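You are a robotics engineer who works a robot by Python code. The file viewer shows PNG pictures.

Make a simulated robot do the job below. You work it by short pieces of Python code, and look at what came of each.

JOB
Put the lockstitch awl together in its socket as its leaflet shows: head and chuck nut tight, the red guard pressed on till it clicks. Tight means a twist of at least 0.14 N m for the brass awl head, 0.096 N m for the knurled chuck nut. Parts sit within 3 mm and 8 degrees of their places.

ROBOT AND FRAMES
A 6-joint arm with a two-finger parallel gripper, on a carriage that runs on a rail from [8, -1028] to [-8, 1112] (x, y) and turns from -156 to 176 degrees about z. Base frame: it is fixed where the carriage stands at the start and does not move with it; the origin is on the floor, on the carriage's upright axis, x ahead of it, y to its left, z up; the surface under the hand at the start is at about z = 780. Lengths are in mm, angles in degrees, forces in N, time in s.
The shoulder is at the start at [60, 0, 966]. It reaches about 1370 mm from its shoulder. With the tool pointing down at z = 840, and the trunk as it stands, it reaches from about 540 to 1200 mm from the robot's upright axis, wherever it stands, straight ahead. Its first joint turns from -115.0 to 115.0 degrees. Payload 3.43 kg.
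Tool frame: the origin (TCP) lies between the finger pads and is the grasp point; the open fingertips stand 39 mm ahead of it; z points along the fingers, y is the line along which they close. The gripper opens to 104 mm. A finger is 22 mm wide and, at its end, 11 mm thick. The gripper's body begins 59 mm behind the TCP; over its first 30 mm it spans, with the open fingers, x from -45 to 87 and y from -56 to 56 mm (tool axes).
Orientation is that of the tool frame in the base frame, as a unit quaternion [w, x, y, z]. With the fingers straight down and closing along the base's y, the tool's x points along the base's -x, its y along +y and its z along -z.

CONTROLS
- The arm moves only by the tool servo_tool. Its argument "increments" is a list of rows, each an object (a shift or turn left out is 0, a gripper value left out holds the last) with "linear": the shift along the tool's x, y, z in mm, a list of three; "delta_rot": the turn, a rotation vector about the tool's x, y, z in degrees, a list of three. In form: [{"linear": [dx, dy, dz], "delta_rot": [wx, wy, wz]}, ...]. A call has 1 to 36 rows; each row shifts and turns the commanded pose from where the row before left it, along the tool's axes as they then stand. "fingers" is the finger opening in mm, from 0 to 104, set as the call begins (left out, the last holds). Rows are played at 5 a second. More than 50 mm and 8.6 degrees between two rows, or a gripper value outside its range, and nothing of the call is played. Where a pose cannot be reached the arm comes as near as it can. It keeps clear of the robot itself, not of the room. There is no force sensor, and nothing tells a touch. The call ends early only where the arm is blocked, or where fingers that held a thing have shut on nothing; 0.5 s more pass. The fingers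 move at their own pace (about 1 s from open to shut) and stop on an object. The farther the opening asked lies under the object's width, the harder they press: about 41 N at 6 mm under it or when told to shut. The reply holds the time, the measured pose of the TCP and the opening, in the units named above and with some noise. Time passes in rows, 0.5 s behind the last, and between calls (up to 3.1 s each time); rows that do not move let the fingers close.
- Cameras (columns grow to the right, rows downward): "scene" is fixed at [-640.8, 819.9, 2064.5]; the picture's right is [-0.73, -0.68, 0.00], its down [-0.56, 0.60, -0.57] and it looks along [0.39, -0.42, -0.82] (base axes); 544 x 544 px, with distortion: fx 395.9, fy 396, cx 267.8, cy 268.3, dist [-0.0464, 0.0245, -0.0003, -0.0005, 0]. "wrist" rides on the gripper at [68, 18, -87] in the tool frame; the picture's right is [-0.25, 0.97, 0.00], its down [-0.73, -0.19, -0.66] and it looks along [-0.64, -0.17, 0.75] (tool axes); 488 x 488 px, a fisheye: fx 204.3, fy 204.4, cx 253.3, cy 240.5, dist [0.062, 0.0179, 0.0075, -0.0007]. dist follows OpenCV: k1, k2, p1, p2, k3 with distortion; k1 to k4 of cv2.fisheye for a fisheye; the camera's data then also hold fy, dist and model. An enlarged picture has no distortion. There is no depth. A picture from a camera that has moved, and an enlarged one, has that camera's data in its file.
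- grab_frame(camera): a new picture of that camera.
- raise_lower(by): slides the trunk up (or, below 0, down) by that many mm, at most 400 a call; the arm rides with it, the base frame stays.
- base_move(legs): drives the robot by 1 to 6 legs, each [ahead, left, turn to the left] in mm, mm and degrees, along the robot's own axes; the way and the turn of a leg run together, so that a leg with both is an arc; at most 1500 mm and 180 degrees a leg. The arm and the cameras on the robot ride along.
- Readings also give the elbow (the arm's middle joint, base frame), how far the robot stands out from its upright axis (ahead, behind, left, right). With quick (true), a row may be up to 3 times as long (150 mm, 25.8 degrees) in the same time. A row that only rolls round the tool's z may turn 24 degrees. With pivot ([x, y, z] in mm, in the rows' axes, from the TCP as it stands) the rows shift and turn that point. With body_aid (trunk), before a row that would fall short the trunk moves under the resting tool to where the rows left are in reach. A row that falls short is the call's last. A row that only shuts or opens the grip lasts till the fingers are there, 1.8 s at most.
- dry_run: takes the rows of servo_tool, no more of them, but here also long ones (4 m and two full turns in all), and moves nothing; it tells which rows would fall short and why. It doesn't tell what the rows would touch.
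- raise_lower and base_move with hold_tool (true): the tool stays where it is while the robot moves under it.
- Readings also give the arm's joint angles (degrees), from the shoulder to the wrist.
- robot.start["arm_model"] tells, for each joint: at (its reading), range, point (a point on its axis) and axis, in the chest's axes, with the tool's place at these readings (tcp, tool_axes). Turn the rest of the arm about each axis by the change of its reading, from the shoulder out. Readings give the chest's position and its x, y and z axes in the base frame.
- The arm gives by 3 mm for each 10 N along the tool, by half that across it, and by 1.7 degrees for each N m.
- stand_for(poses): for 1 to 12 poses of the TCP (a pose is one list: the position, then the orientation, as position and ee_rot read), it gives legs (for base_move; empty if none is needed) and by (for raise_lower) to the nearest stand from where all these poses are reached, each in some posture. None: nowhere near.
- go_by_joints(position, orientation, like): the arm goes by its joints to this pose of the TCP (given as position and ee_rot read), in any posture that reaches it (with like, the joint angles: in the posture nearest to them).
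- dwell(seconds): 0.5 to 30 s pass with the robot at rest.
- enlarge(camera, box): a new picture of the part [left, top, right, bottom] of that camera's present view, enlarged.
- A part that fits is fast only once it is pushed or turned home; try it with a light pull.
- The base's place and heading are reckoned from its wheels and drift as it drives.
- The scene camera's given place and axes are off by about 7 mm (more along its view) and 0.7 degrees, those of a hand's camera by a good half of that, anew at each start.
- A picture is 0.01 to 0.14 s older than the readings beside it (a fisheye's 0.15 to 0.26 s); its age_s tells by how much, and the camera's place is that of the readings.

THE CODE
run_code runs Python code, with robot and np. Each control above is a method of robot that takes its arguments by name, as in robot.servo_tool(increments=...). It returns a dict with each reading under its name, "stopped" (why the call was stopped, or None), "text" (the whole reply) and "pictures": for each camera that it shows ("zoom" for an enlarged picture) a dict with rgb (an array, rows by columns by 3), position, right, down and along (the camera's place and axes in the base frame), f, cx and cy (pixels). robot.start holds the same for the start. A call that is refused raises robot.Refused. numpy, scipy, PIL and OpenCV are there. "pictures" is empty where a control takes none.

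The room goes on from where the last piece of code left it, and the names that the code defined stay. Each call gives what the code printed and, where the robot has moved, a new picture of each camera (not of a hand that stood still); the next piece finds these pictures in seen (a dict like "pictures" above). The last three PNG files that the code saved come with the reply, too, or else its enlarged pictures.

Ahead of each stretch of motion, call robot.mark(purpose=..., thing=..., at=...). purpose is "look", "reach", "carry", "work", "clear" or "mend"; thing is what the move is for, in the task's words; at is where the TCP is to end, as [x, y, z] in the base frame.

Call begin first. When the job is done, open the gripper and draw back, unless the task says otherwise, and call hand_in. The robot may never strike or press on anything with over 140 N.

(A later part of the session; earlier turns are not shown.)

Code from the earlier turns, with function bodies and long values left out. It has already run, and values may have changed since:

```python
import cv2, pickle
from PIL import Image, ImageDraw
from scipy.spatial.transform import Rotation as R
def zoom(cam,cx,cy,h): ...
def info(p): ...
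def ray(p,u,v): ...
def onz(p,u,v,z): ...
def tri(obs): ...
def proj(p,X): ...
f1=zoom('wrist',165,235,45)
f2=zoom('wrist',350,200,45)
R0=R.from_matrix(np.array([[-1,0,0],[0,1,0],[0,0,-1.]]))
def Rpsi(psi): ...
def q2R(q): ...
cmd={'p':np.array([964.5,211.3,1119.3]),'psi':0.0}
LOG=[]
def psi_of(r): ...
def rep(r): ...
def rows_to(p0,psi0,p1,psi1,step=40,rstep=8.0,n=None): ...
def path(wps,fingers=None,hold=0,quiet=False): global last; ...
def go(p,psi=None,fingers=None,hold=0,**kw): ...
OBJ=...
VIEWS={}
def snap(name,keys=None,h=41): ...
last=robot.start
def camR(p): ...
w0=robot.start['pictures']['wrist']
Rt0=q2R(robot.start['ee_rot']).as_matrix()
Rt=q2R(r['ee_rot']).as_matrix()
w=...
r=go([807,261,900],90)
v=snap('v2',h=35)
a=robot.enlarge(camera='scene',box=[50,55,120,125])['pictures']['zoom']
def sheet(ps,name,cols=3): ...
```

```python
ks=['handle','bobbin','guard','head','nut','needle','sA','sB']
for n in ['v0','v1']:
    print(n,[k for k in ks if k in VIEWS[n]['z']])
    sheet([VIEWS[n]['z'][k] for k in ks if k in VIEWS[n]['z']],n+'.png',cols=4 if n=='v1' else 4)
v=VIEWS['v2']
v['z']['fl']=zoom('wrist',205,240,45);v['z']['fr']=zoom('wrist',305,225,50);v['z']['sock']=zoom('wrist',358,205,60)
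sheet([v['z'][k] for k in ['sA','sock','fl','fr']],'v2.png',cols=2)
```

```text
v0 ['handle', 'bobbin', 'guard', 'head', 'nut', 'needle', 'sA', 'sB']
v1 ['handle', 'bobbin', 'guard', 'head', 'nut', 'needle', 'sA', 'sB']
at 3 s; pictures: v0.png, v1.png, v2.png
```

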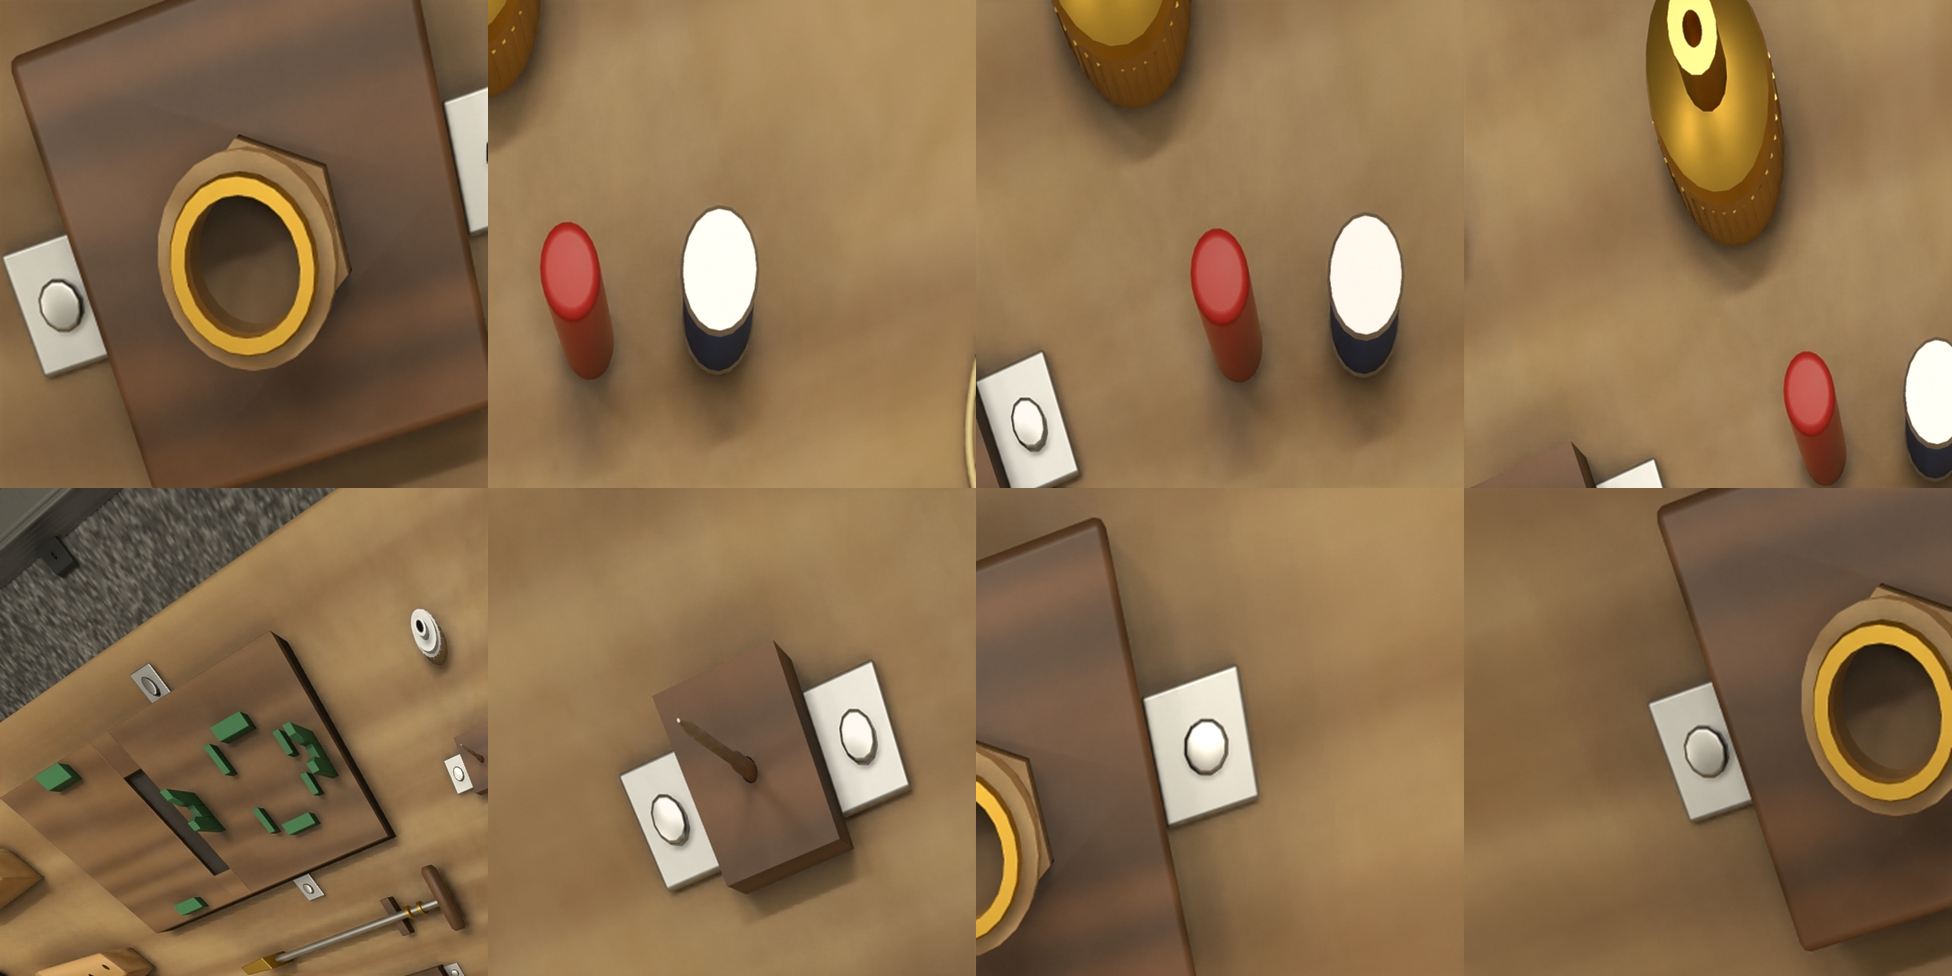

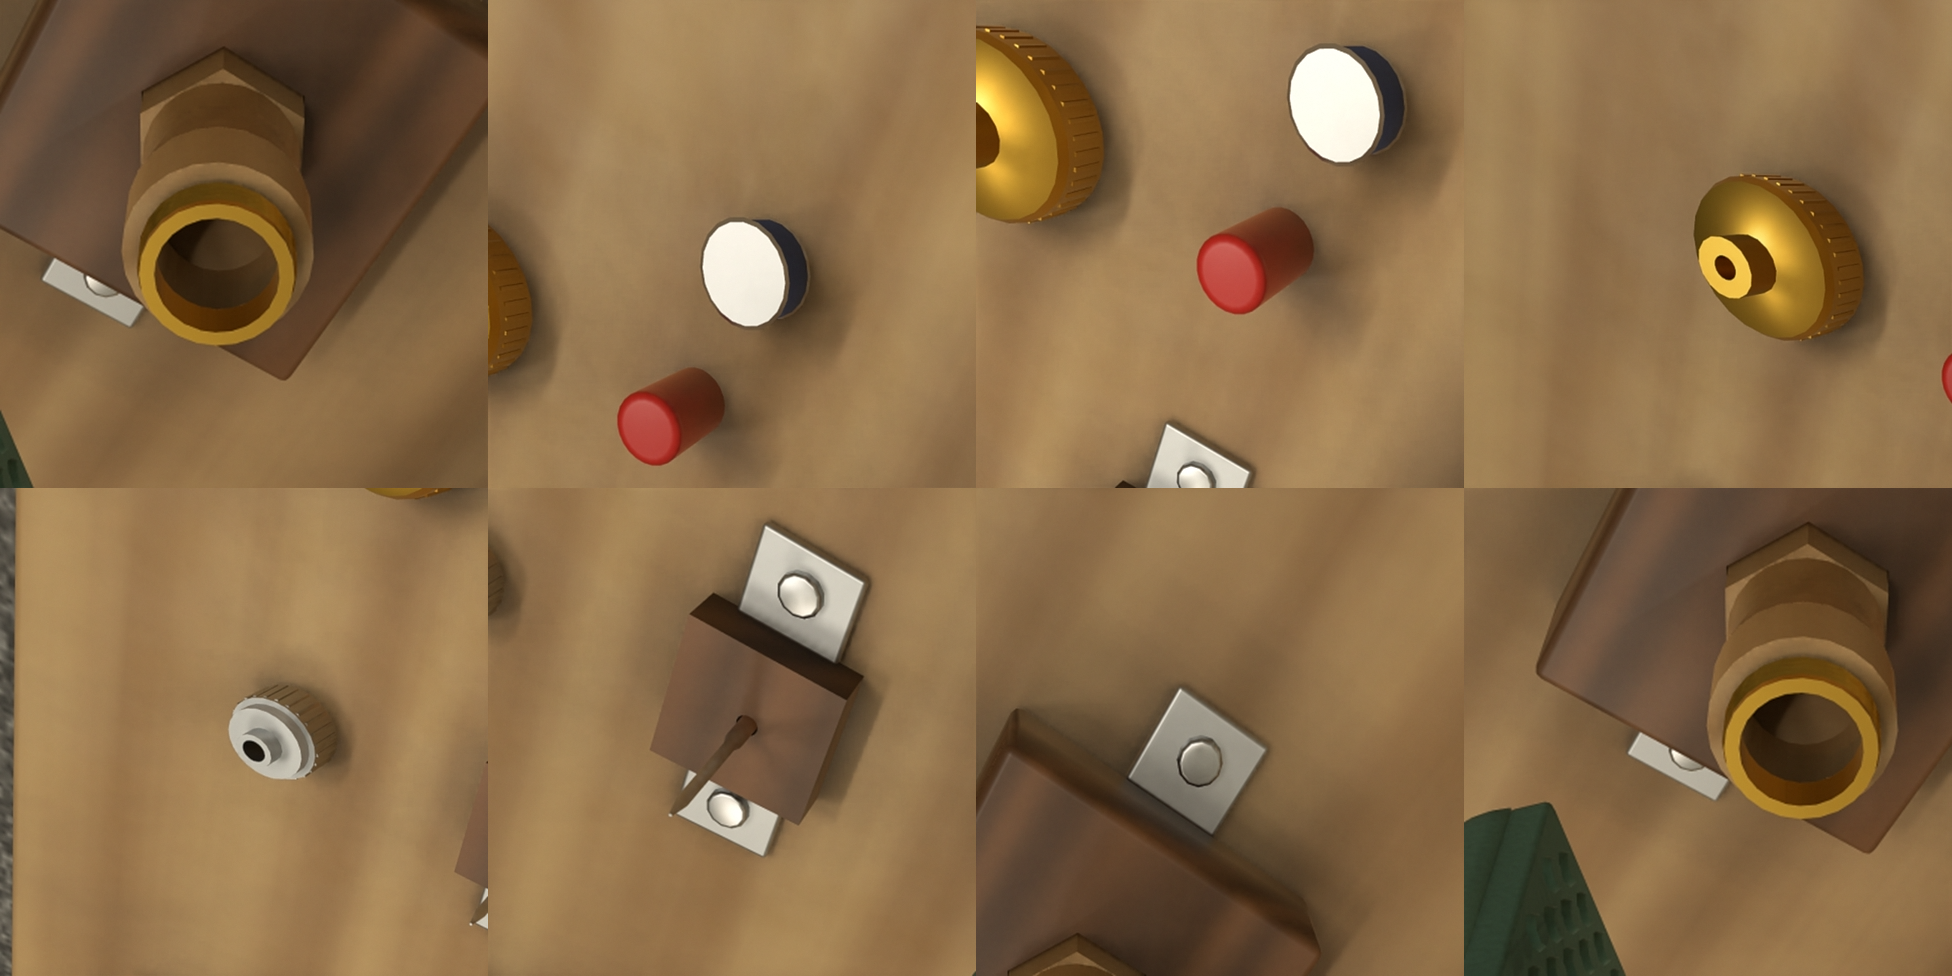

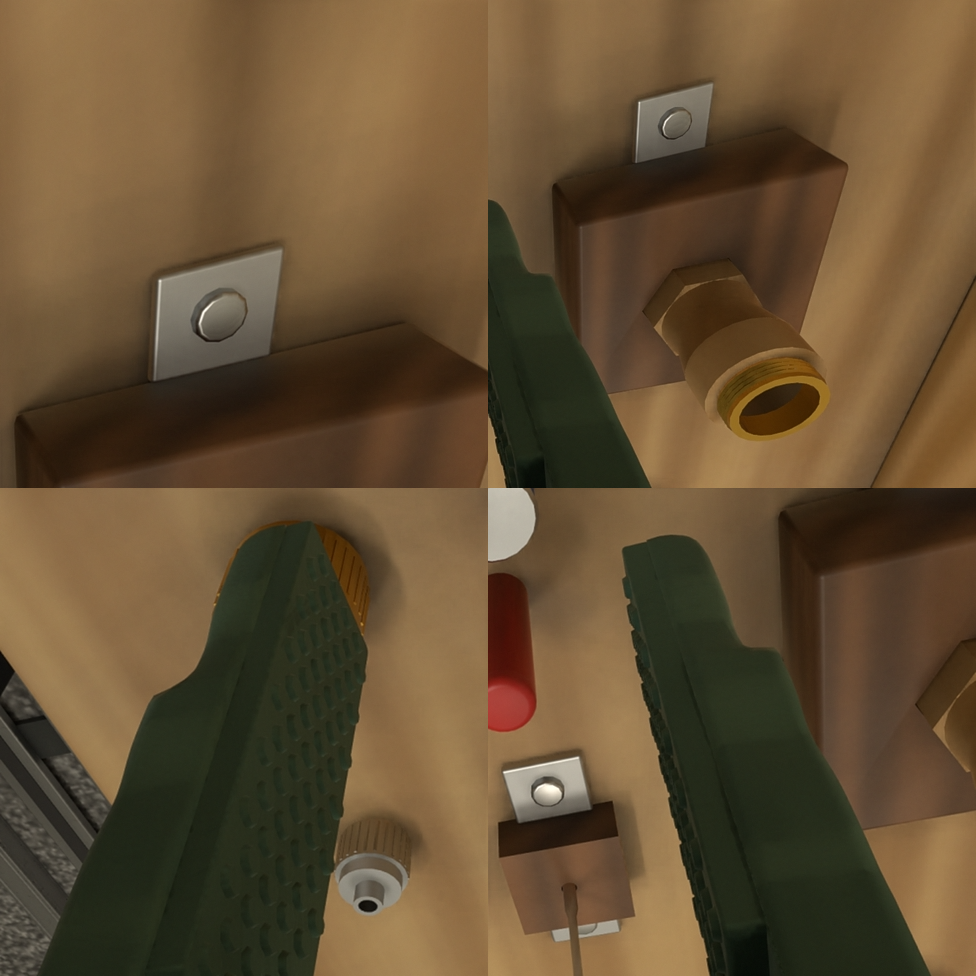

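```python
from scipy.optimize import least_squares
def bear(p,u,v):
    d=np.array([(u-p['cx'])/p['f'],(v-p['cy'])/p['f'],1.]);return d/np.linalg.norm(d)
OBS=[]
def ob(view,zk,lst):
    p=VIEWS[view]['z'][zk]
    for n,u,v in lst: OBS.append((view,n,bear(p,u%488,v%488)))
ob('v0','handle',[('handle',243,264.5),('pB1',4,257),('pB2',46,376)])
ob('v0','bobbin',[('bobbin',719.5,269.5),('guard',570,270)])
ob('v0','head',[('head',1692,28)])
ob('v0','nut',[('nut',420,626)])
ob('v0','needle',[('n1',774,641),('n2',653,696),('n3',728,885),('n4',839,839),('ntip',678,720),('q1',871,662),('q2',908,787),('q3',621,775),('q4',670,889)])
ob('v0','sA',[('pA1',1236,667),('pA2',1257,796),('sA',1206,746)])
ob('v1','handle',[('handle',217,274),('pB1',43,279),('pB2',131,326)])
ob('v1','bobbin',[('bobbin',744,272.5),('guard',649,427)])
ob('v1','head',[('head',1725,267.5)])
ob('v1','nut',[('nut',253,751)])
ob('v1','needle',[('n1',690,613),('n2',650,749),('n3',799,825),('n4',847,699),('ntip',671,815),('q1',766,525),('q2',865,582),('q4',766,855)])
ob('v1','sA',[('pA1',1181,688),('pA2',1267,749),('sA',1200,762)])
ob('v2','handle',[('handle',233,305)])
ob('v2','bobbin',[('bobbin',741.5,300),('guard',1228-976+0,0)][:1])
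ob('v2','guard',[('guard',1228,297)])
ob('v2','nut',[('nut',737,751)])
ob('v2','needle',[('n1',1102,674),('n2',1141,792),('n3',1309,764),('n4',1283,642),('ntip',1229,922),('q1',1107,536),('q2',1227,514),('q3',1184,802),('q4',1286,786)])
ob('v2','sA',[('pA1',158,279),('pA2',282,247),('sA',221,316)])
# finger pad tip corners: (sx, sy, opening, bearing)
FOBS=[(1,-1,104,bear(f1,345,91)),(-1,-1,104,bear(f1,403,198)),(1,1,104,bear(f2,106,122)),(-1,1,104,bear(f2,106,243)),
      (1,-1,43.8,bear(VIEWS['v2']['z']['head'],319,63)),(-1,-1,43.8,bear(VIEWS['v2']['z']['head'],391,224)),(1,1,43.8,bear(VIEWS['v2']['z']['bobbin'],439,342))]
Ms=[q2R(VIEWS[n]['read']['ee_rot']).inv()*R.from_matrix(camR(VIEWS[n]['full'])) for n in VIEWS]
Rc_nom=R.concatenate(Ms).mean(); tc_nom=np.array([68.2,18.,-87.])
print(Rc_nom.as_matrix().round(4))
def given_tool(v):
    Rt=R.from_matrix(camR(v['full']))*Rc_nom.inv(); return v['full']['position']-Rt.apply(tc_nom),Rt
def prior_tool(v):
    p1,R1=given_tool(v); p2=np.array(v['read']['position']);R2=q2R(v['read']['ee_rot'])
    return (p1+p2)/2,R.concatenate([R1,R2]).mean()
for n,v in VIEWS.items():
    p1,R1=given_tool(v);print(n,v['cmd'],v['read']['position'],p1,(R1*Rpsi(v['cmd'][1]).inv()).as_rotvec(degrees=True),(q2R(v['read']['ee_rot'])*Rpsi(v['cmd'][1]).inv()).as_rotvec(degrees=True))
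def BA(usef=True,verbose=True):
    global MAP,HE,POSE
    vs=sorted({o[0] for o in OBS});ns=sorted({o[1] for o in OBS})
    pr={v:prior_tool(VIEWS[v]) for v in vs}
    X0=[]
    for n in ns:
        A=np.eye(3)*1e-9;b=np.zeros(3)
        for v,m,d in OBS:
            if m==n:
                o=pr[v][0]+pr[v][1].apply(tc_nom);dd=(pr[v][1]*Rc_nom).apply(d);M=np.eye(3)-np.outer(dd,dd);A+=M;b+=M@o
        X0.append(np.linalg.solve(A,b))
    x0=np.r_[np.zeros(6),[10,0,39],np.zeros(6*len(vs)),np.ravel(X0)]
    vi=np.array([vs.index(o[0]) for o in OBS]);ni=np.array([ns.index(o[1]) for o in OBS]);D=np.array([o[2] for o in OBS])
    P0=np.array([pr[v][0] for v in vs]);RR0=R.concatenate([pr[v][1] for v in vs])
    def un(x):
        tc=tc_nom+x[:3];Rc=R.from_rotvec(x[3:6],degrees=True)*Rc_nom
        dv=x[9:9+6*len(vs)].reshape(-1,6)
        return tc,Rc,P0+dv[:,:3],R.from_rotvec(dv[:,3:],degrees=True)*RR0,x[9+6*len(vs):].reshape(-1,3),dv
    def res(x):
        tc,Rc,P,RR,X,dv=un(x)
        q=Rc.inv().apply(RR[vi].inv().apply(X[ni]-P[vi])-tc);q/=np.linalg.norm(q,axis=1)[:,None]
        out=[((q-D)/0.0007).ravel()]
        fr=[]
        for sx,sy,op,d in FOBS:
            q=Rc.inv().apply(np.array([sx*x[6],sy*(op/2+x[7]),x[8]])-tc);fr.append((q/np.linalg.norm(q)-d)/(0.002 if usef else 10))
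        out+=[np.ravel(fr),x[:3]/3,x[3:6]/0.35,[(x[6]-10)/2,x[7]/1.0,(x[8]-39)/0.7],(dv[:,:3]/0.5).ravel(),(dv[:,3:]/0.1).ravel()]
        return np.concatenate(out)
    s=least_squares(res,x0,loss='soft_l1',f_scale=2)
    tc,Rc,P,RR,X,dv=un(s.x);sd=np.sqrt(np.diag(np.linalg.pinv(s.jac.T@s.jac)))
    HE=(tc,Rc);MAP=dict(zip(ns,X));POSE={v:(P[i],RR[i]) for i,v in enumerate(vs)}
    print('cost',s.cost,'he',s.x[:9],'sd',sd[:9])
    if verbose:
        e=np.linalg.norm(s.fun[:3*len(OBS)].reshape(-1,3),axis=1)
        print('rms',np.sqrt((e**2).mean()),[(OBS[i][:2],round(e[i],1)) for i in np.argsort(-e)[:5]], 'fing',np.linalg.norm(s.fun[3*len(OBS):3*len(OBS)+3*len(FOBS)].reshape(-1,3),axis=1))
        for i,v in enumerate(vs): print(v,'dv',dv[i],'vs cmd',P[i]-VIEWS[v]['cmd'][0],(RR[i]*Rpsi(VIEWS[v]['cmd'][1]).inv()).as_rotvec(degrees=True))
        for i,n in enumerate(ns): print(n,X[i],sd[9+6*len(vs)+3*i:][:3])
BA(False,False);print(MAP['bobbin'],MAP['handle'],MAP['q1']);BA(True)
```

```text
[[-0.25 -0.73 -0.64]
 [ 0.97 -0.19 -0.17]
 [ 0.   -0.66  0.75]]
v0 (array([ 964.5,  211.3, 1119.3]), 0.0) [965.0, 211.1, 1119.0] [ 965.01  212.22 1119.62] [-0.01 -0.02 -0.06] [ 0.   -0.11  0.  ]
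v1 (array([ 886.,  236., 1010.]), 45) [889.1, 237.6, 1009.0] [ 888.29  237.8  1010.11] [-0.25 -0.23  0.04] [-0.09 -0.21 -0.03]
v2 (array([807., 261., 900.]), 90) [808.0, 262.6, 900.4] [807.29 262.88 898.69] [-0.21 -0.18 -0.33] [-0.24 -0.08 -0.32]
cost 52.83426935746838 he [-1.24  0.38  0.22  0.52  0.27 -0.3  10.    0.   39.  ] sd [1.19 1.28 3.   0.24 0.15 0.38 2.   1.   0.7 ]
[807.4  256.82 807.5 ] [911.79 187.55 862.48] [787.65 164.99 770.81]
cost 160.41979827142495 he [ 1.5   1.88 -3.56  0.37  0.09  0.51  9.94  2.4  39.18] sd [0.75 0.76 1.32 0.21 0.14 0.27 0.36 0.42 0.7 ]
rms 0.763434882123023 [(('v2', 'q2'), np.float64(2.2)), (('v1', 'q2'), np.float64(1.8)), (('v1', 'guard'), np.float64(1.2)), (('v1', 'q1'), np.float64(1.2)), (('v0', 'q1'), np.float64(1.2))] fing [ 7.05  1.64  5.41  2.25 11.54 16.41 11.21]
v0 dv [-0.17  0.15 -0.7  -0.05  0.03 -0.84] vs cmd [ 0.33  0.51 -0.69] [-0.05 -0.04 -0.87]
v1 dv [ 1.7  -1.32  2.31 -0.12 -0.08  0.7 ] vs cmd [4.4  0.38 1.87] [-0.29 -0.31  0.7 ]
v2 dv [-0.95  0.85 -0.36  0.13 -0.    0.02] vs cmd [-0.31  2.59 -0.82] [-0.1  -0.13 -0.3 ]
bobbin [807.84 260.21 813.14] [0.74 0.94 2.05]
guard [801.12 224.92 827.3 ] [0.75 1.01 1.91]
handle [910.38 189.88 867.93] [0.68 0.93 1.85]
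head [742.67 216.41 822.65] [1.16 1.21 2.51]
n1 [780.8  149.2  793.97] [1.05 1.38 2.19]
n2 [779.91 112.76 793.88] [1.17 1.57 2.26]
n3 [816.16 112.07 793.81] [1.07 1.54 2.3 ]
n4 [816.86 148.18 793.67] [0.95 1.35 2.23]
ntip [798.6  130.63 843.36] [0.93 1.31 1.91]
nut [727.99 124.04 802.38] [1.3  1.59 2.14]
pA1 [900.22 250.82 779.92] [0.69 0.97 2.37]
pA2 [923.32 250.45 779.67] [0.71 1.   2.39]
pB1 [897.94 127.19 780.04] [0.93 1.58 2.82]
pB2 [921.12 126.16 778.88] [0.95 1.62 2.89]
q1 [787.14 169.39 776.97] [1.03 1.34 2.34]
q2 [810.79 169.28 777.86] [0.96 1.31 2.35]
q3 [785.43  90.66 779.58] [1.29 1.76 2.43]
q4 [809.28  90.76 780.17] [1.2  1.74 2.46]
sA [911.4  241.33 783.07] [0.69 1.   2.35]
at 3 s; pictures: none, as the robot has not moved
```

```python
for sx,sy,op,d in FOBS:
    dd=Rc_nom.apply(d); X=tc_nom+dd*(39-tc_nom[2])/dd[2]; print(sx,sy,op,X)
BA(False,True)
```

```text
1 -1 104 [ 11.81 -51.37  39.  ]
-1 -1 104 [ -9.41 -51.85  39.  ]
1 1 104 [11.83 52.87 39.  ]
-1 1 104 [-8.53 52.7  39.  ]
1 -1 43.8 [  6.43 -25.65  39.  ]
-1 -1 43.8 [-15.54 -25.35  39.  ]
1 1 43.8 [ 6.5 23.6 39. ]
cost 52.83426935746838 he [-1.24  0.38  0.22  0.52  0.27 -0.3  10.    0.   39.  ] sd [1.19 1.28 3.   0.24 0.15 0.38 2.   1.   0.7 ]
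rms 0.7355604237467447 [(('v2', 'q2'), np.float64(2.3)), (('v1', 'q2'), np.float64(1.8)), (('v1', 'guard'), np.float64(1.3)), (('v1', 'q1'), np.float64(1.2)), (('v0', 'q1'), np.float64(1.1))] fing [0. 0. 0. 0. 0. 0. 0.]
v0 dv [-0.64  0.21 -0.44  0.    0.09 -0.82] vs cmd [-0.14  0.57 -0.43] [-0.    0.02 -0.85]
v1 dv [ 1.31 -0.93  2.31 -0.1  -0.1   0.7 ] vs cmd [4.   0.77 1.87] [-0.27 -0.32  0.7 ]
v2 dv [-0.26  0.54 -0.6   0.07  0.04  0.02] vs cmd [ 0.38  2.28 -1.05] [-0.16 -0.1  -0.3 ]
bobbin [807.4  256.82 807.5 ] [1.12 1.28 3.43]
guard [801.19 221.21 821.86] [1.25 1.36 3.35]
handle [911.79 187.55 862.48] [1.22 1.17 3.28]
head [742.46 211.8  817.3 ] [1.59 1.7  3.71]
n1 [781.62 144.57 788.  ] [1.66 1.83 3.51]
n2 [781.22 107.78 787.79] [1.86 2.04 3.54]
n3 [817.77 107.63 787.64] [1.78 1.94 3.56]
n4 [817.98 144.08 787.61] [1.57 1.72 3.52]
ntip [800.05 126.21 837.86] [1.69 1.7  3.34]
nut [728.75 118.41 796.57] [1.96 2.14 3.49]
pA1 [900.47 248.72 773.72] [0.97 1.14 3.6 ]
pA2 [923.71 248.68 773.45] [0.97 1.14 3.61]
pB1 [899.91 124.08 773.52] [1.61 1.83 3.92]
pB2 [923.27 123.38 772.28] [1.63 1.85 3.97]
q1 [787.65 164.99 770.81] [1.56 1.78 3.59]
q2 [811.5  165.22 771.65] [1.5  1.69 3.6 ]
q3 [787.03  85.5  773.21] [1.99 2.24 3.66]
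q4 [811.08  85.97 773.76] [1.92 2.17 3.67]
sA [911.86 239.33 776.89] [1.   1.17 3.59]
at 3 s; pictures: none, as the robot has not moved
```

```python
last=robot.dwell(seconds=0.6);rep(last)
v=snap('v3',h=35)
v['z']['fl']=zoom('wrist',205,250,60);v['z']['fr']=zoom('wrist',305,235,60)
print(given_tool(v)[0])
sheet([v['z'][k] for k in ['handle','bobbin','guard','head','nut','needle','sA','fl']],'a.png',cols=4)
sc=zoom('scene',115,158,30);Image.fromarray(sc['rgb']).resize((1088,1088)).save('b.png')
sheet([v['z']['fr']],'c.png',cols=1)
```

```text
t 3.8 pos [808.1, 263.0, 900.4] cmd [807. 261. 900.] d [1.1 2.  0.4] psi 90.16/90.00 tilt [-0.   -0.32] open 43.7 J [-19.4, 40.7, 0.0, 103.3, -0.3, 36.0, 109.7] stop None
[807.44 263.23 898.61]
at 4 s; pictures: scene, wrist, a.png, b.png, c.png
```

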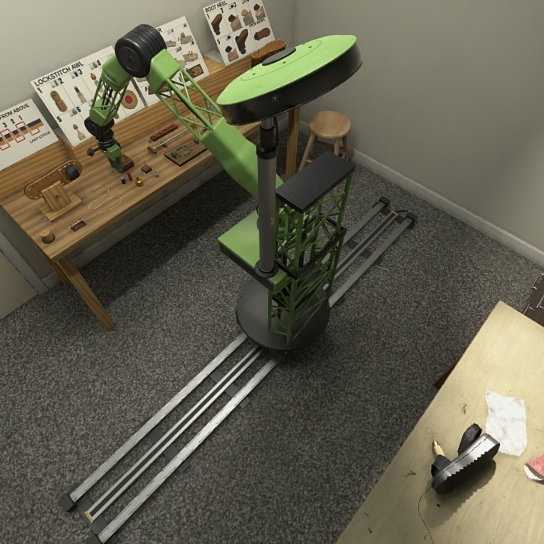

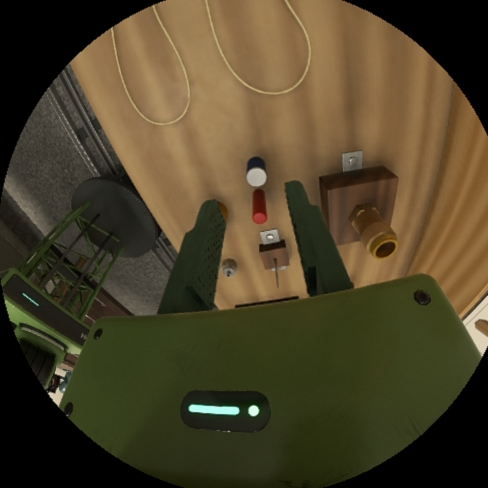

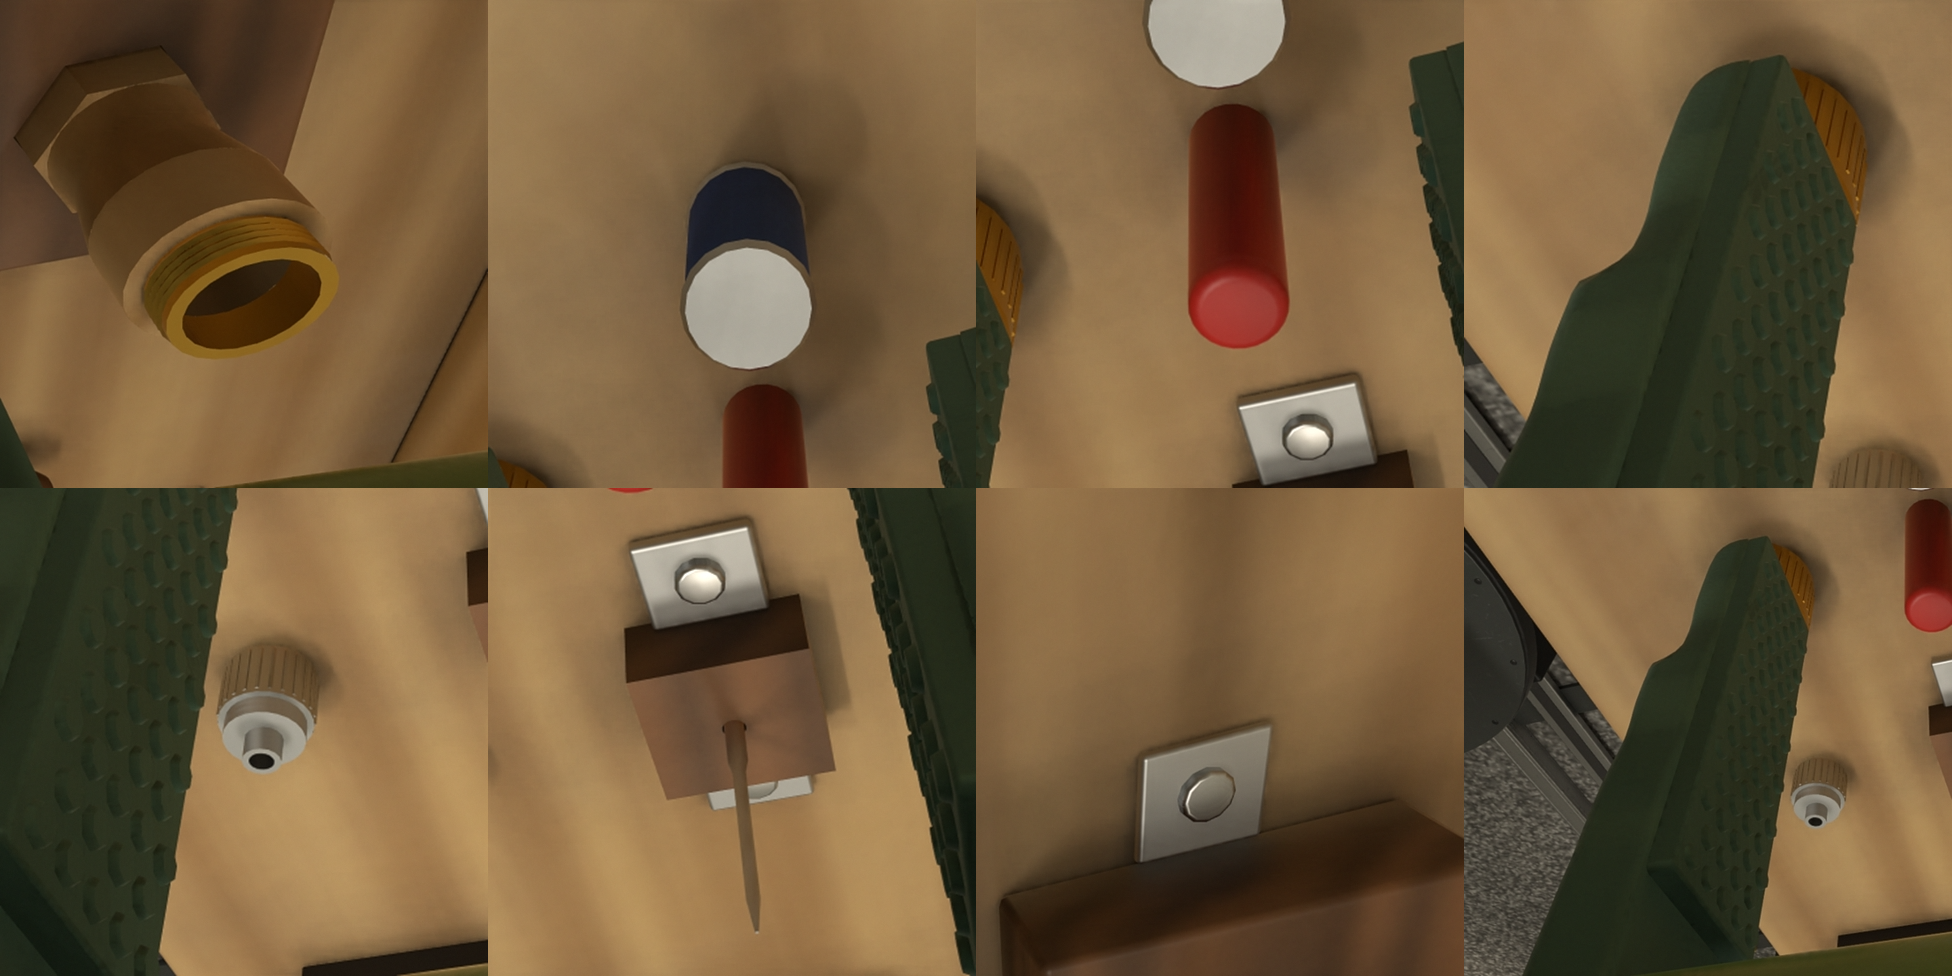

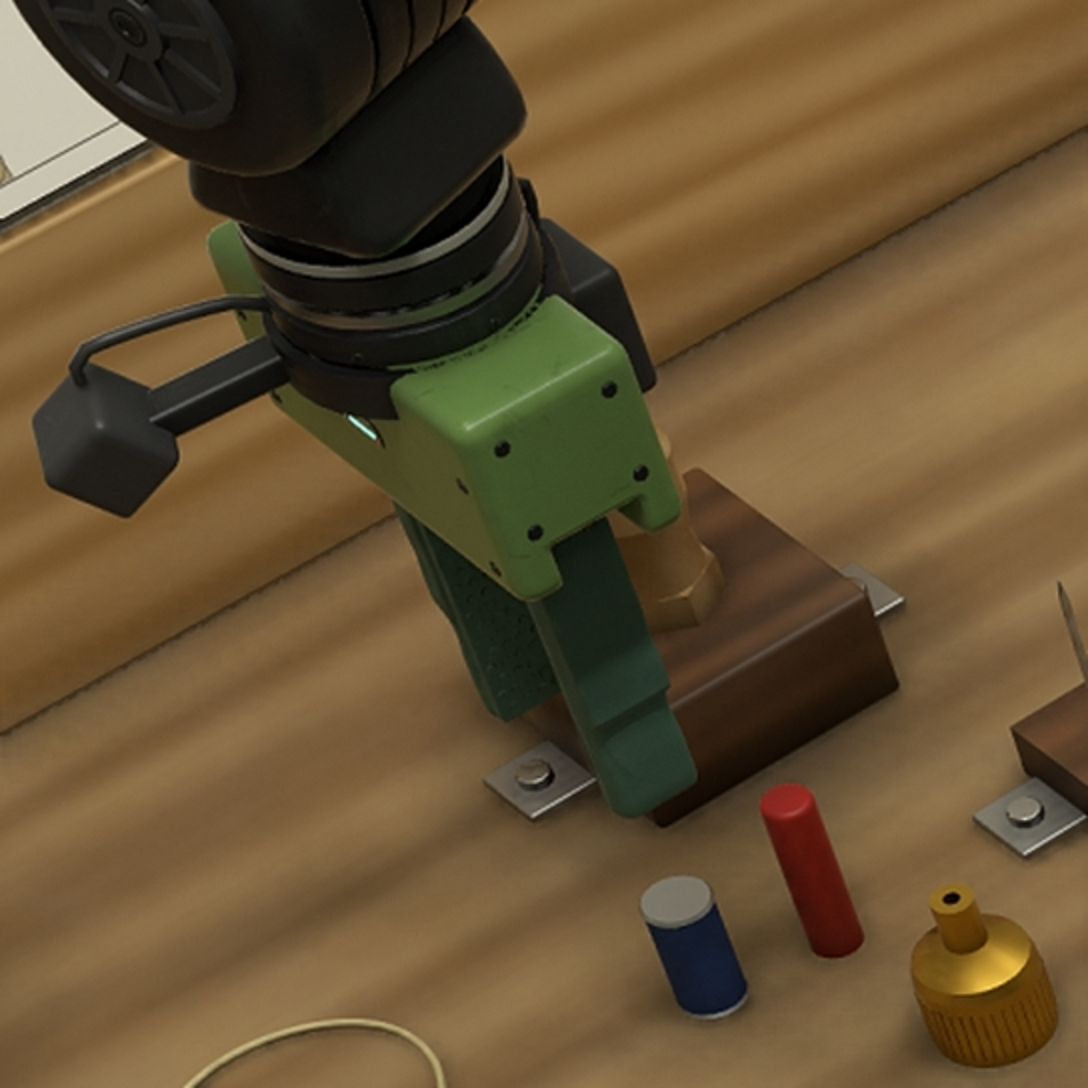

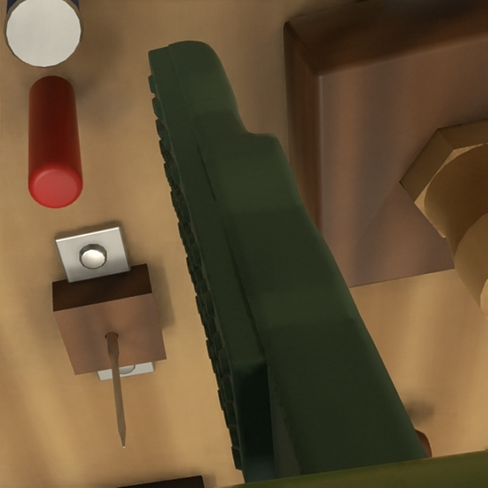

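```python
ob('v3','handle',[('handle',252,303)])
ob('v3','bobbin',[('bobbin',748,308)])
ob('v3','guard',[('guard',1238.5,307)])
ob('v3','nut',[('nut',261.5,761)])
ob('v3','needle',[('n1',627,682),('n2',667,799),('n3',835,770),('n4',809,648),('ntip',756,932),('q1',631,544),('q2',751,520),('q3',711,809),('q4',813,793)])
ob('v3','sA',[('pA1',1142,756),('pA2',1271,725),('sA',1209,796)])
LOOSE={'v1','v2'}
def BA(usef=True,verbose=True):
    global MAP,HE,POSE,FP
    vs=sorted({o[0] for o in OBS});ns=sorted({o[1] for o in OBS})
    pr={v:prior_tool(VIEWS[v]) for v in vs}
    X0=[]
    for n in ns:
        A=np.eye(3)*1e-9;b=np.zeros(3)
        for v,m,d in OBS:
            if m==n:
                o=pr[v][0]+pr[v][1].apply(tc_nom);dd=(pr[v][1]*Rc_nom).apply(d);M=np.eye(3)-np.outer(dd,dd);A+=M;b+=M@o
        X0.append(np.linalg.solve(A,b))
    K=10
    x0=np.r_[np.zeros(6),[10,0.7,39,0.36],np.zeros(6*len(vs)),np.ravel(X0)]
    vi=np.array([vs.index(o[0]) for o in OBS]);ni=np.array([ns.index(o[1]) for o in OBS]);D=np.array([o[2] for o in OBS])
    P0=np.array([pr[v][0] for v in vs]);RR0=R.concatenate([pr[v][1] for v in vs]);wv=np.array([0.08 if v in LOOSE else 1 for v in vs])[:,None]
    def un(x):
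        tc=tc_nom+x[:3];Rc=R.from_rotvec(x[3:6],degrees=True)*Rc_nom
        dv=x[K:K+6*len(vs)].reshape(-1,6)
        return tc,Rc,P0+dv[:,:3],R.from_rotvec(dv[:,3:],degrees=True)*RR0,x[K+6*len(vs):].reshape(-1,3),dv
    def res(x):
        tc,Rc,P,RR,X,dv=un(x)
        q=Rc.inv().apply(RR[vi].inv().apply(X[ni]-P[vi])-tc);q/=np.linalg.norm(q,axis=1)[:,None]
        out=[((q-D)/0.0007).ravel()]
        fr=[]
        for sx,sy,op,d in FOBS:
            q=Rc.inv().apply(np.array([sx*x[6],sy*(op/2+x[7]),x[8]-x[9]*(52-op/2)])-tc);fr.append((q/np.linalg.norm(q)-d)/(0.0015 if usef else 10))
        out+=[np.ravel(fr),x[:3]/3,x[3:6]/0.35,[(x[6]-10.5)/1,(x[7]-.5)/0.7,(x[8]-39)/0.7,(x[9]-.36)/0.2],(wv*dv[:,:3]/0.5).ravel(),(wv*dv[:,3:]/0.1).ravel()]
        return np.concatenate(out)
    s=least_squares(res,x0,loss='soft_l1',f_scale=2)
    tc,Rc,P,RR,X,dv=un(s.x);sd=np.sqrt(np.diag(np.linalg.pinv(s.jac.T@s.jac)))
    HE=(tc,Rc);MAP=dict(zip(ns,X));POSE={v:(P[i],RR[i]) for i,v in enumerate(vs)};FP=s.x[6:10]
    print('cost',s.cost,'he',s.x[:K],'sd',sd[:K])
    if verbose:
        e=np.linalg.norm(s.fun[:3*len(OBS)].reshape(-1,3),axis=1)
        print('rms',np.sqrt((e**2).mean()),[(OBS[i][:2],round(float(e[i]),1)) for i in np.argsort(-e)[:5]], 'fing',np.linalg.norm(s.fun[3*len(OBS):3*len(OBS)+3*len(FOBS)].reshape(-1,3),axis=1))
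        for i,v in enumerate(vs): print(v,'dv',dv[i],'vs cmd',P[i]-VIEWS[v]['cmd'][0],(RR[i]*Rpsi(VIEWS[v]['cmd'][1]).inv()).as_rotvec(degrees=True))
        for i,n in enumerate(ns): print(n,X[i],sd[K+6*len(vs)+3*i:][:3])
BA()
```

```text
cost 26.807635368778964 he [-1.14  0.24 -1.81  0.18  0.23  0.18 10.34  0.9  39.09  0.36] sd [0.53 0.52 0.92 0.17 0.13 0.15 0.12 0.22 0.69 0.01]
rms 0.8034791040028035 [(('v1', 'q2'), 2.7), (('v3', 'pA1'), 2.1), (('v2', 'pA1'), 2.0), (('v0', 'q2'), 1.7), (('v3', 'q2'), 1.4)] fing [0.94 2.19 0.36 0.96 0.54 0.98 0.64]
v0 dv [-0.06  0.01  0.01 -0.03 -0.   -0.04] vs cmd [0.44 0.37 0.02] [-0.03 -0.07 -0.07]
v1 dv [ 1.97 -1.36  4.7  -0.1  -0.12  1.61] vs cmd [4.66 0.34 4.25] [-0.26 -0.34  1.61]
v2 dv [ 0.81 -0.14  2.05  0.01  0.05  0.99] vs cmd [1.46 1.6  1.6 ] [-0.21 -0.09  0.67]
v3 dv [ 0.04 -0.01 -0.05  0.03  0.02  0.02] vs cmd [ 0.82  2.11 -0.55] [-0.23 -0.05 -0.12]
bobbin [809.09 256.94 814.04] [0.55 0.68 1.6 ]
guard [803.16 221.6  828.18] [0.55 0.73 1.46]
handle [912.88 188.84 868.69] [0.52 0.76 1.41]
head [745.56 212.16 824.51] [0.97 0.85 2.18]
n1 [784.74 146.16 795.34] [0.79 1.03 1.69]
n2 [784.64 109.95 795.19] [0.87 1.19 1.75]
n3 [820.63 110.   795.15] [0.77 1.2  1.79]
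n4 [820.62 145.9  795.08] [0.7  1.04 1.73]
ntip [802.69 127.8  844.33] [0.67 0.98 1.46]
nut [732.75 120.04 803.6 ] [0.99 1.14 1.65]
pA1 [901.55 249.62 780.21] [0.54 0.76 1.89]
pA2 [924.49 249.8  781.04] [0.58 0.78 1.88]
pB1 [901.66 126.83 781.67] [0.68 1.29 2.39]
pB2 [924.71 126.31 780.56] [0.7  1.32 2.46]
q1 [790.72 166.46 778.57] [0.78 1.01 1.82]
q2 [814.35 166.86 779.39] [0.71 1.01 1.83]
q3 [790.69  88.35 781.34] [0.94 1.36 1.91]
q4 [814.33  89.02 782.12] [0.87 1.35 1.93]
sA [912.8  240.45 784.4 ] [0.55 0.78 1.85]
at 4 s; pictures: none, as the robot has not moved
```

```python
from scipy.ndimage import map_coordinates, gaussian_filter
def tipz(op): return 39.05-0.364*(52-op/2)
def cor(p,pose):
    P,Rt=pose;M=(Rt*HE[1]).as_matrix();q=dict(p);q['position']=P+Rt.apply(HE[0]);q['right'],q['down'],q['along']=M[:,0],M[:,1],M[:,2];return q
TOOL=(np.zeros(3),R.identity())
def cz(view,k): return cor(VIEWS[view]['z'][k],POSE[view] if view in POSE else prior_tool(VIEWS[view]))
def circ(c,r,a=None):
    a=np.linspace(0,2*np.pi,90) if a is None else a
    return np.array(c)+r*np.stack([np.cos(a),np.sin(a),0*a],1)
def over(p,circles=(),pts=(),s=2,crop=None):
    im=cv2.resize(np.ascontiguousarray(p['rgb']),None,fx=s,fy=s,interpolation=cv2.INTER_CUBIC)
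    for c,r in circles:
        for u in proj(p,circ(c,r,np.linspace(0,2*np.pi,48))): cv2.circle(im,tuple(int(round(x*16)) for x in (u+.5)*s-.5),16,(0,255,255),-1,cv2.LINE_AA,4)
    for X in pts: cv2.drawMarker(im,tuple(int(round(x)) for x in (proj(p,X)+.5)*s-.5),(255,0,255),cv2.MARKER_CROSS,12,1)
    return im
def edges(p,c,r,w=5,a=None,ch=None,sign=0):
    a=np.linspace(0,2*np.pi,72,endpoint=False) if a is None else a
    u=proj(p,circ(c,r,a));t=proj(p,circ(c,r,a+.01))-u;n=np.stack([t[:,1],-t[:,0]],1);n/=np.linalg.norm(n,axis=1)[:,None]
    n*=np.sign(((proj(p,circ(c,r*1.02,a))-u)*n).sum(1))[:,None]
    s=np.arange(-w,w+.01,.25);G=u[:,None]+s[None,:,None]*n[:,None]
    im=gaussian_filter(p['rgb'].astype(float),(.7,.7,0))
    V=np.stack([map_coordinates(im[...,k],[G[...,1],G[...,0]],order=3,mode='nearest') for k in range(3)],-1)
    g=np.gradient(V,axis=1)
    g=np.linalg.norm(g,axis=2) if sign==0 else sign*g.sum(2)
    i=g.argmax(1);ok=(i>0)&(i<len(s)-1)&(u.min(1)>2)&(u.max(1)<p['rgb'].shape[0]-3)
    return G[np.arange(len(a)),i][ok]
def back(p,uv,z):
    d=np.c_[(uv[:,0]-p['cx'])/p['f'],(uv[:,1]-p['cy'])/p['f'],np.ones(len(uv))]@camR(p).T
    return p['position']+d*((z-p['position'][2])/d[:,2])[:,None]
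def fitc(ps,c,r,fixz=False,fixr=False,ws=(6,3,2),a=None,sign=0):
    x=np.r_[c,r].astype(float);x0=x.copy()
    for w in ws:
        E=[edges(p,x[:3],x[3],w,a,sign=sign) for p in ps]
        def res(x):
            return np.r_[np.concatenate([np.linalg.norm(back(p,e,x[2])[:,:2]-x[:2],axis=1)-x[3] for p,e in zip(ps,E)]),(x[2]-x0[2])*(100 if fixz else 0),(x[3]-x0[3])*(100 if fixr else 0)]
        s=least_squares(res,x,loss='soft_l1',f_scale=.08);x=s.x
    return x,float(np.median(np.abs(s.fun)))
def savegrid(ims,name,cols=2):
    ims=[cv2.resize(i,ims[0].shape[:2][::-1]) for i in ims]
    while len(ims)%cols: ims.append(np.zeros_like(ims[0]))
    Image.fromarray(np.vstack([np.hstack(ims[i:i+cols]) for i in range(0,len(ims),cols)])).save(name)
V4=['v0','v1','v2','v3']
print('bob',fitc([cz(v,'bobbin') for v in V4],MAP['bobbin'],8.6,sign=-1))
hi=fitc([cz(v,'handle') for v in V4],MAP['handle'],10,sign=1);print('hin',hi)
print('hout',fitc([cz(v,'handle') for v in V4[:2]],MAP['handle'],12.5,sign=-1))
print('nuthole',fitc([cz(v,'nut') for v in V4],MAP['nut'],2.5,sign=1,ws=(4,2)))
print('headhole',fitc([cz(v,'head') for v in V4[:2]],MAP['head'],2.2,sign=1,ws=(4,2)))
print('headtop',fitc([cz(v,'head') for v in V4[:2]],MAP['head'],5.5,sign=-1,ws=(4,2)))
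H=hi[0][:3]
savegrid([over(cz(v,'handle'),[(H,hi[0][3]),(H-[0,0,9],hi[0][3]),(H-[0,0,24],hi[0][3]),(H-[0,0,9],15.5)]) for v in ['v0','v1']]+[over(cz('v3','bobbin'),[(MAP['bobbin'],9),(MAP['bobbin']-[0,0,34],9)]),over(cz('v3','handle'),[(H,hi[0][3]),(H-[0,0,9],13),(H-[0,0,9],15.5)])],'a.png')
```

```text
bob (array([809.11, 256.63, 814.04,   8.98]), 0.07875779468591748)
hin (array([912.79, 188.25, 868.7 ,  10.28]), 0.05856270616864112)
hout (array([913.21, 188.45, 868.65,  12.8 ]), 0.08689263152039839)
nuthole (array([732.51, 119.71, 803.24,   2.67]), 0.06433316111335752)
headhole (array([745.4 , 212.06, 824.21,   2.3 ]), 0.003222979065119924)
headtop (array([745.41, 212.05, 824.17,   5.8 ]), 0.035411575241520055)
at 4 s; pictures: a.png
```

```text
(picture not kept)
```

```python
OBJ.update({'handle':[912.9,188.4,868.7],'bobbin':[809.1,256.7,814],'guard':[803.2,221.5,828.2],'head':[745.4,212.1,812],'nut':[732.6,119.8,797],'needle':[802.7,128,800],'sA':[912.8,240.4,784]})
OBJ.pop('sB')
robot.mark(purpose='reach',thing='bobbin',at=[809,257,829])
r=go([808.3,254.7,829.2],90,fingers=36,hold=2,step=25)
v=snap('v4',h=41)
print(prior_tool(v)[0],list(v['z']))
p=cz('v4','bobbin')
print(fitc([p],OBJ['bobbin'],8.98,fixr=True,sign=-1,ws=(20,8,3)),fitc([p],OBJ['bobbin'],8.98,fixz=True,sign=-1,ws=(20,8,3)))
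savegrid([over(cz('v4',k),[(OBJ['bobbin'],9)],list(MAP.values()),s=1) for k in v['z']],'a.png',3)
```

```text
t 4.9 pos [807.4, 255.7, 828.3] cmd [808.3 254.7 829.2] d [-0.9  1.  -0.9] psi 90.16/90.00 tilt [-0.   -0.32] open 35.8 J [-18.9, 45.2, 0.0, 105.1, -0.3, 29.8, 109.3] stop None
[807.67 256.1  828.62] ['handle', 'bobbin', 'guard', 'head', 'nut', 'needle', 'sA']
(array([809.6 , 255.9 , 814.65,   8.98]), 0.027403550892668882) (array([809.49, 255.47, 814.  ,   9.04]), 0.0279437471339552)
at 5 s; pictures: scene, wrist, a.png
```

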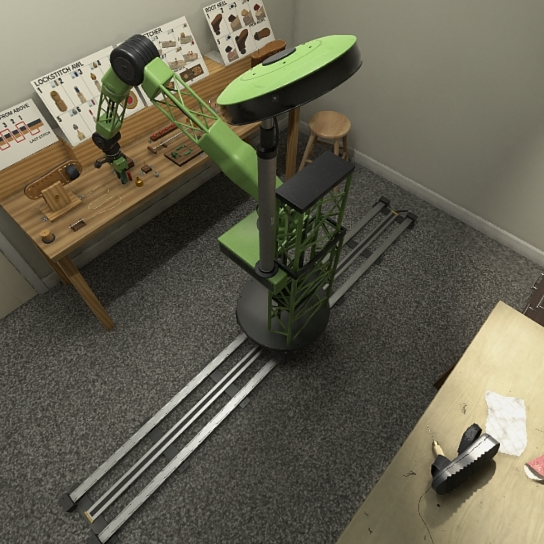

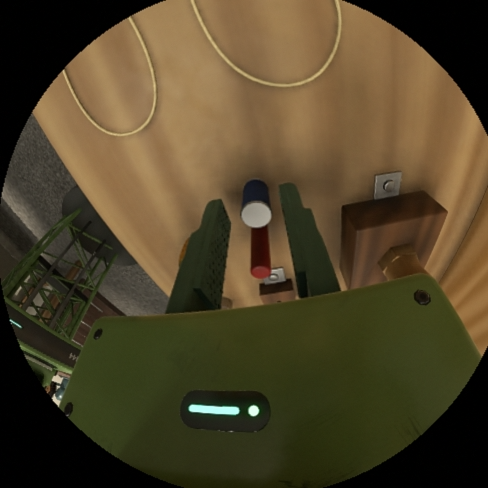

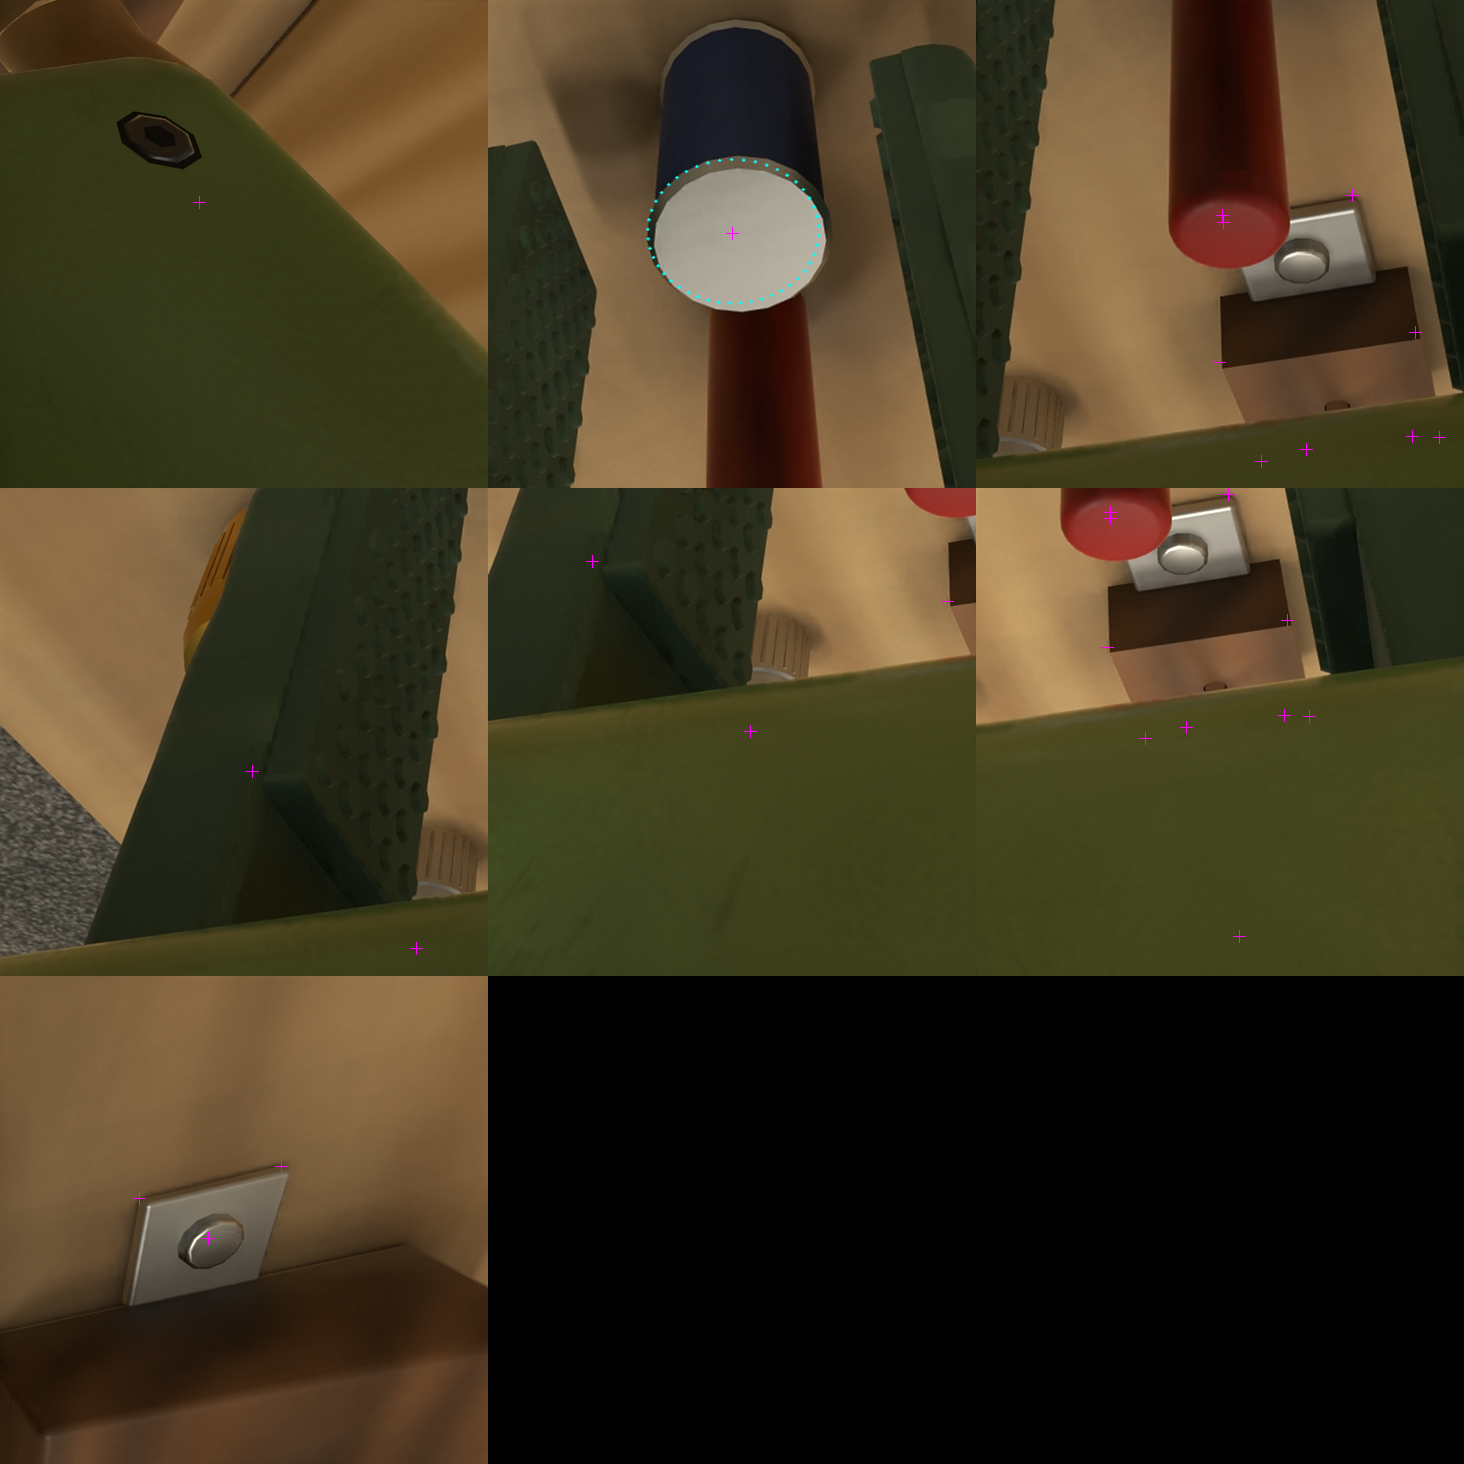

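```python
ob('v4','bobbin',[('bobbin',*proj(cz('v4','bobbin'),[809.6,255.9,814.65]))])
ob('v4','guard',[('n1',1222,368),('n4',1419,339)])
ob('v4','sA',[('pA1',147,1205),('pA2',288,1173),('sA',214,1243)])
FOBS+= [(1,-1,35.8,bear(v['z']['bobbin'],534-488,141)),(-1,-1,35.8,bear(v['z']['bobbin'],596-488,287)),(1,1,35.8,bear(v['z']['bobbin'],869-488,61))]
r=go(cmd['p']+[1.8,0,0])
r=go(cmd['p'],fingers=14,hold=2)
v=snap('v5',['bobbin','sA','guard'],h=41)
print(prior_tool(v)[0],list(v['z']))
p=cz('v5','bobbin')
b=fitc([p],OBJ['bobbin'],8.98,fixr=True,sign=-1,ws=(20,8,3));print(b)
def totool(view,X):
    P,Rt=POSE[view] if view in POSE else prior_tool(VIEWS[view]); return Rt.inv().apply(np.array(X)-P)
print(totool('v5',b[0][:3]))
savegrid([over(cz('v5',k),[(b[0][:3],9),(b[0][:3]-[0,0,34],9.5)],list(MAP.values()),s=1) for k in v['z']],'a.png',3)
```

```text
t 5.4 pos [810.5, 255.9, 830.7] cmd [810.1 254.7 829.2] d [0.4 1.2 1.5] psi 90.16/90.00 tilt [-0.   -0.32] open 35.8 J [-18.8, 45.2, 0.0, 104.8, -0.3, 30.0, 109.2] stop None
t 6.6 pos [810.5, 255.9, 830.7] cmd [810.1 254.7 829.2] d [0.4 1.2 1.5] psi 90.16/90.00 tilt [-0.   -0.32] open 19.5 J [-18.8, 45.2, 0.0, 104.8, -0.3, 30.0, 109.2] stop None
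[810.09 255.36 830.28] ['bobbin', 'sA', 'guard']
(array([810.03, 255.86, 814.43,   8.98]), 0.025648567490990537)
[ 0.57 -0.06 15.85]
at 7 s; pictures: scene, wrist, a.png
```

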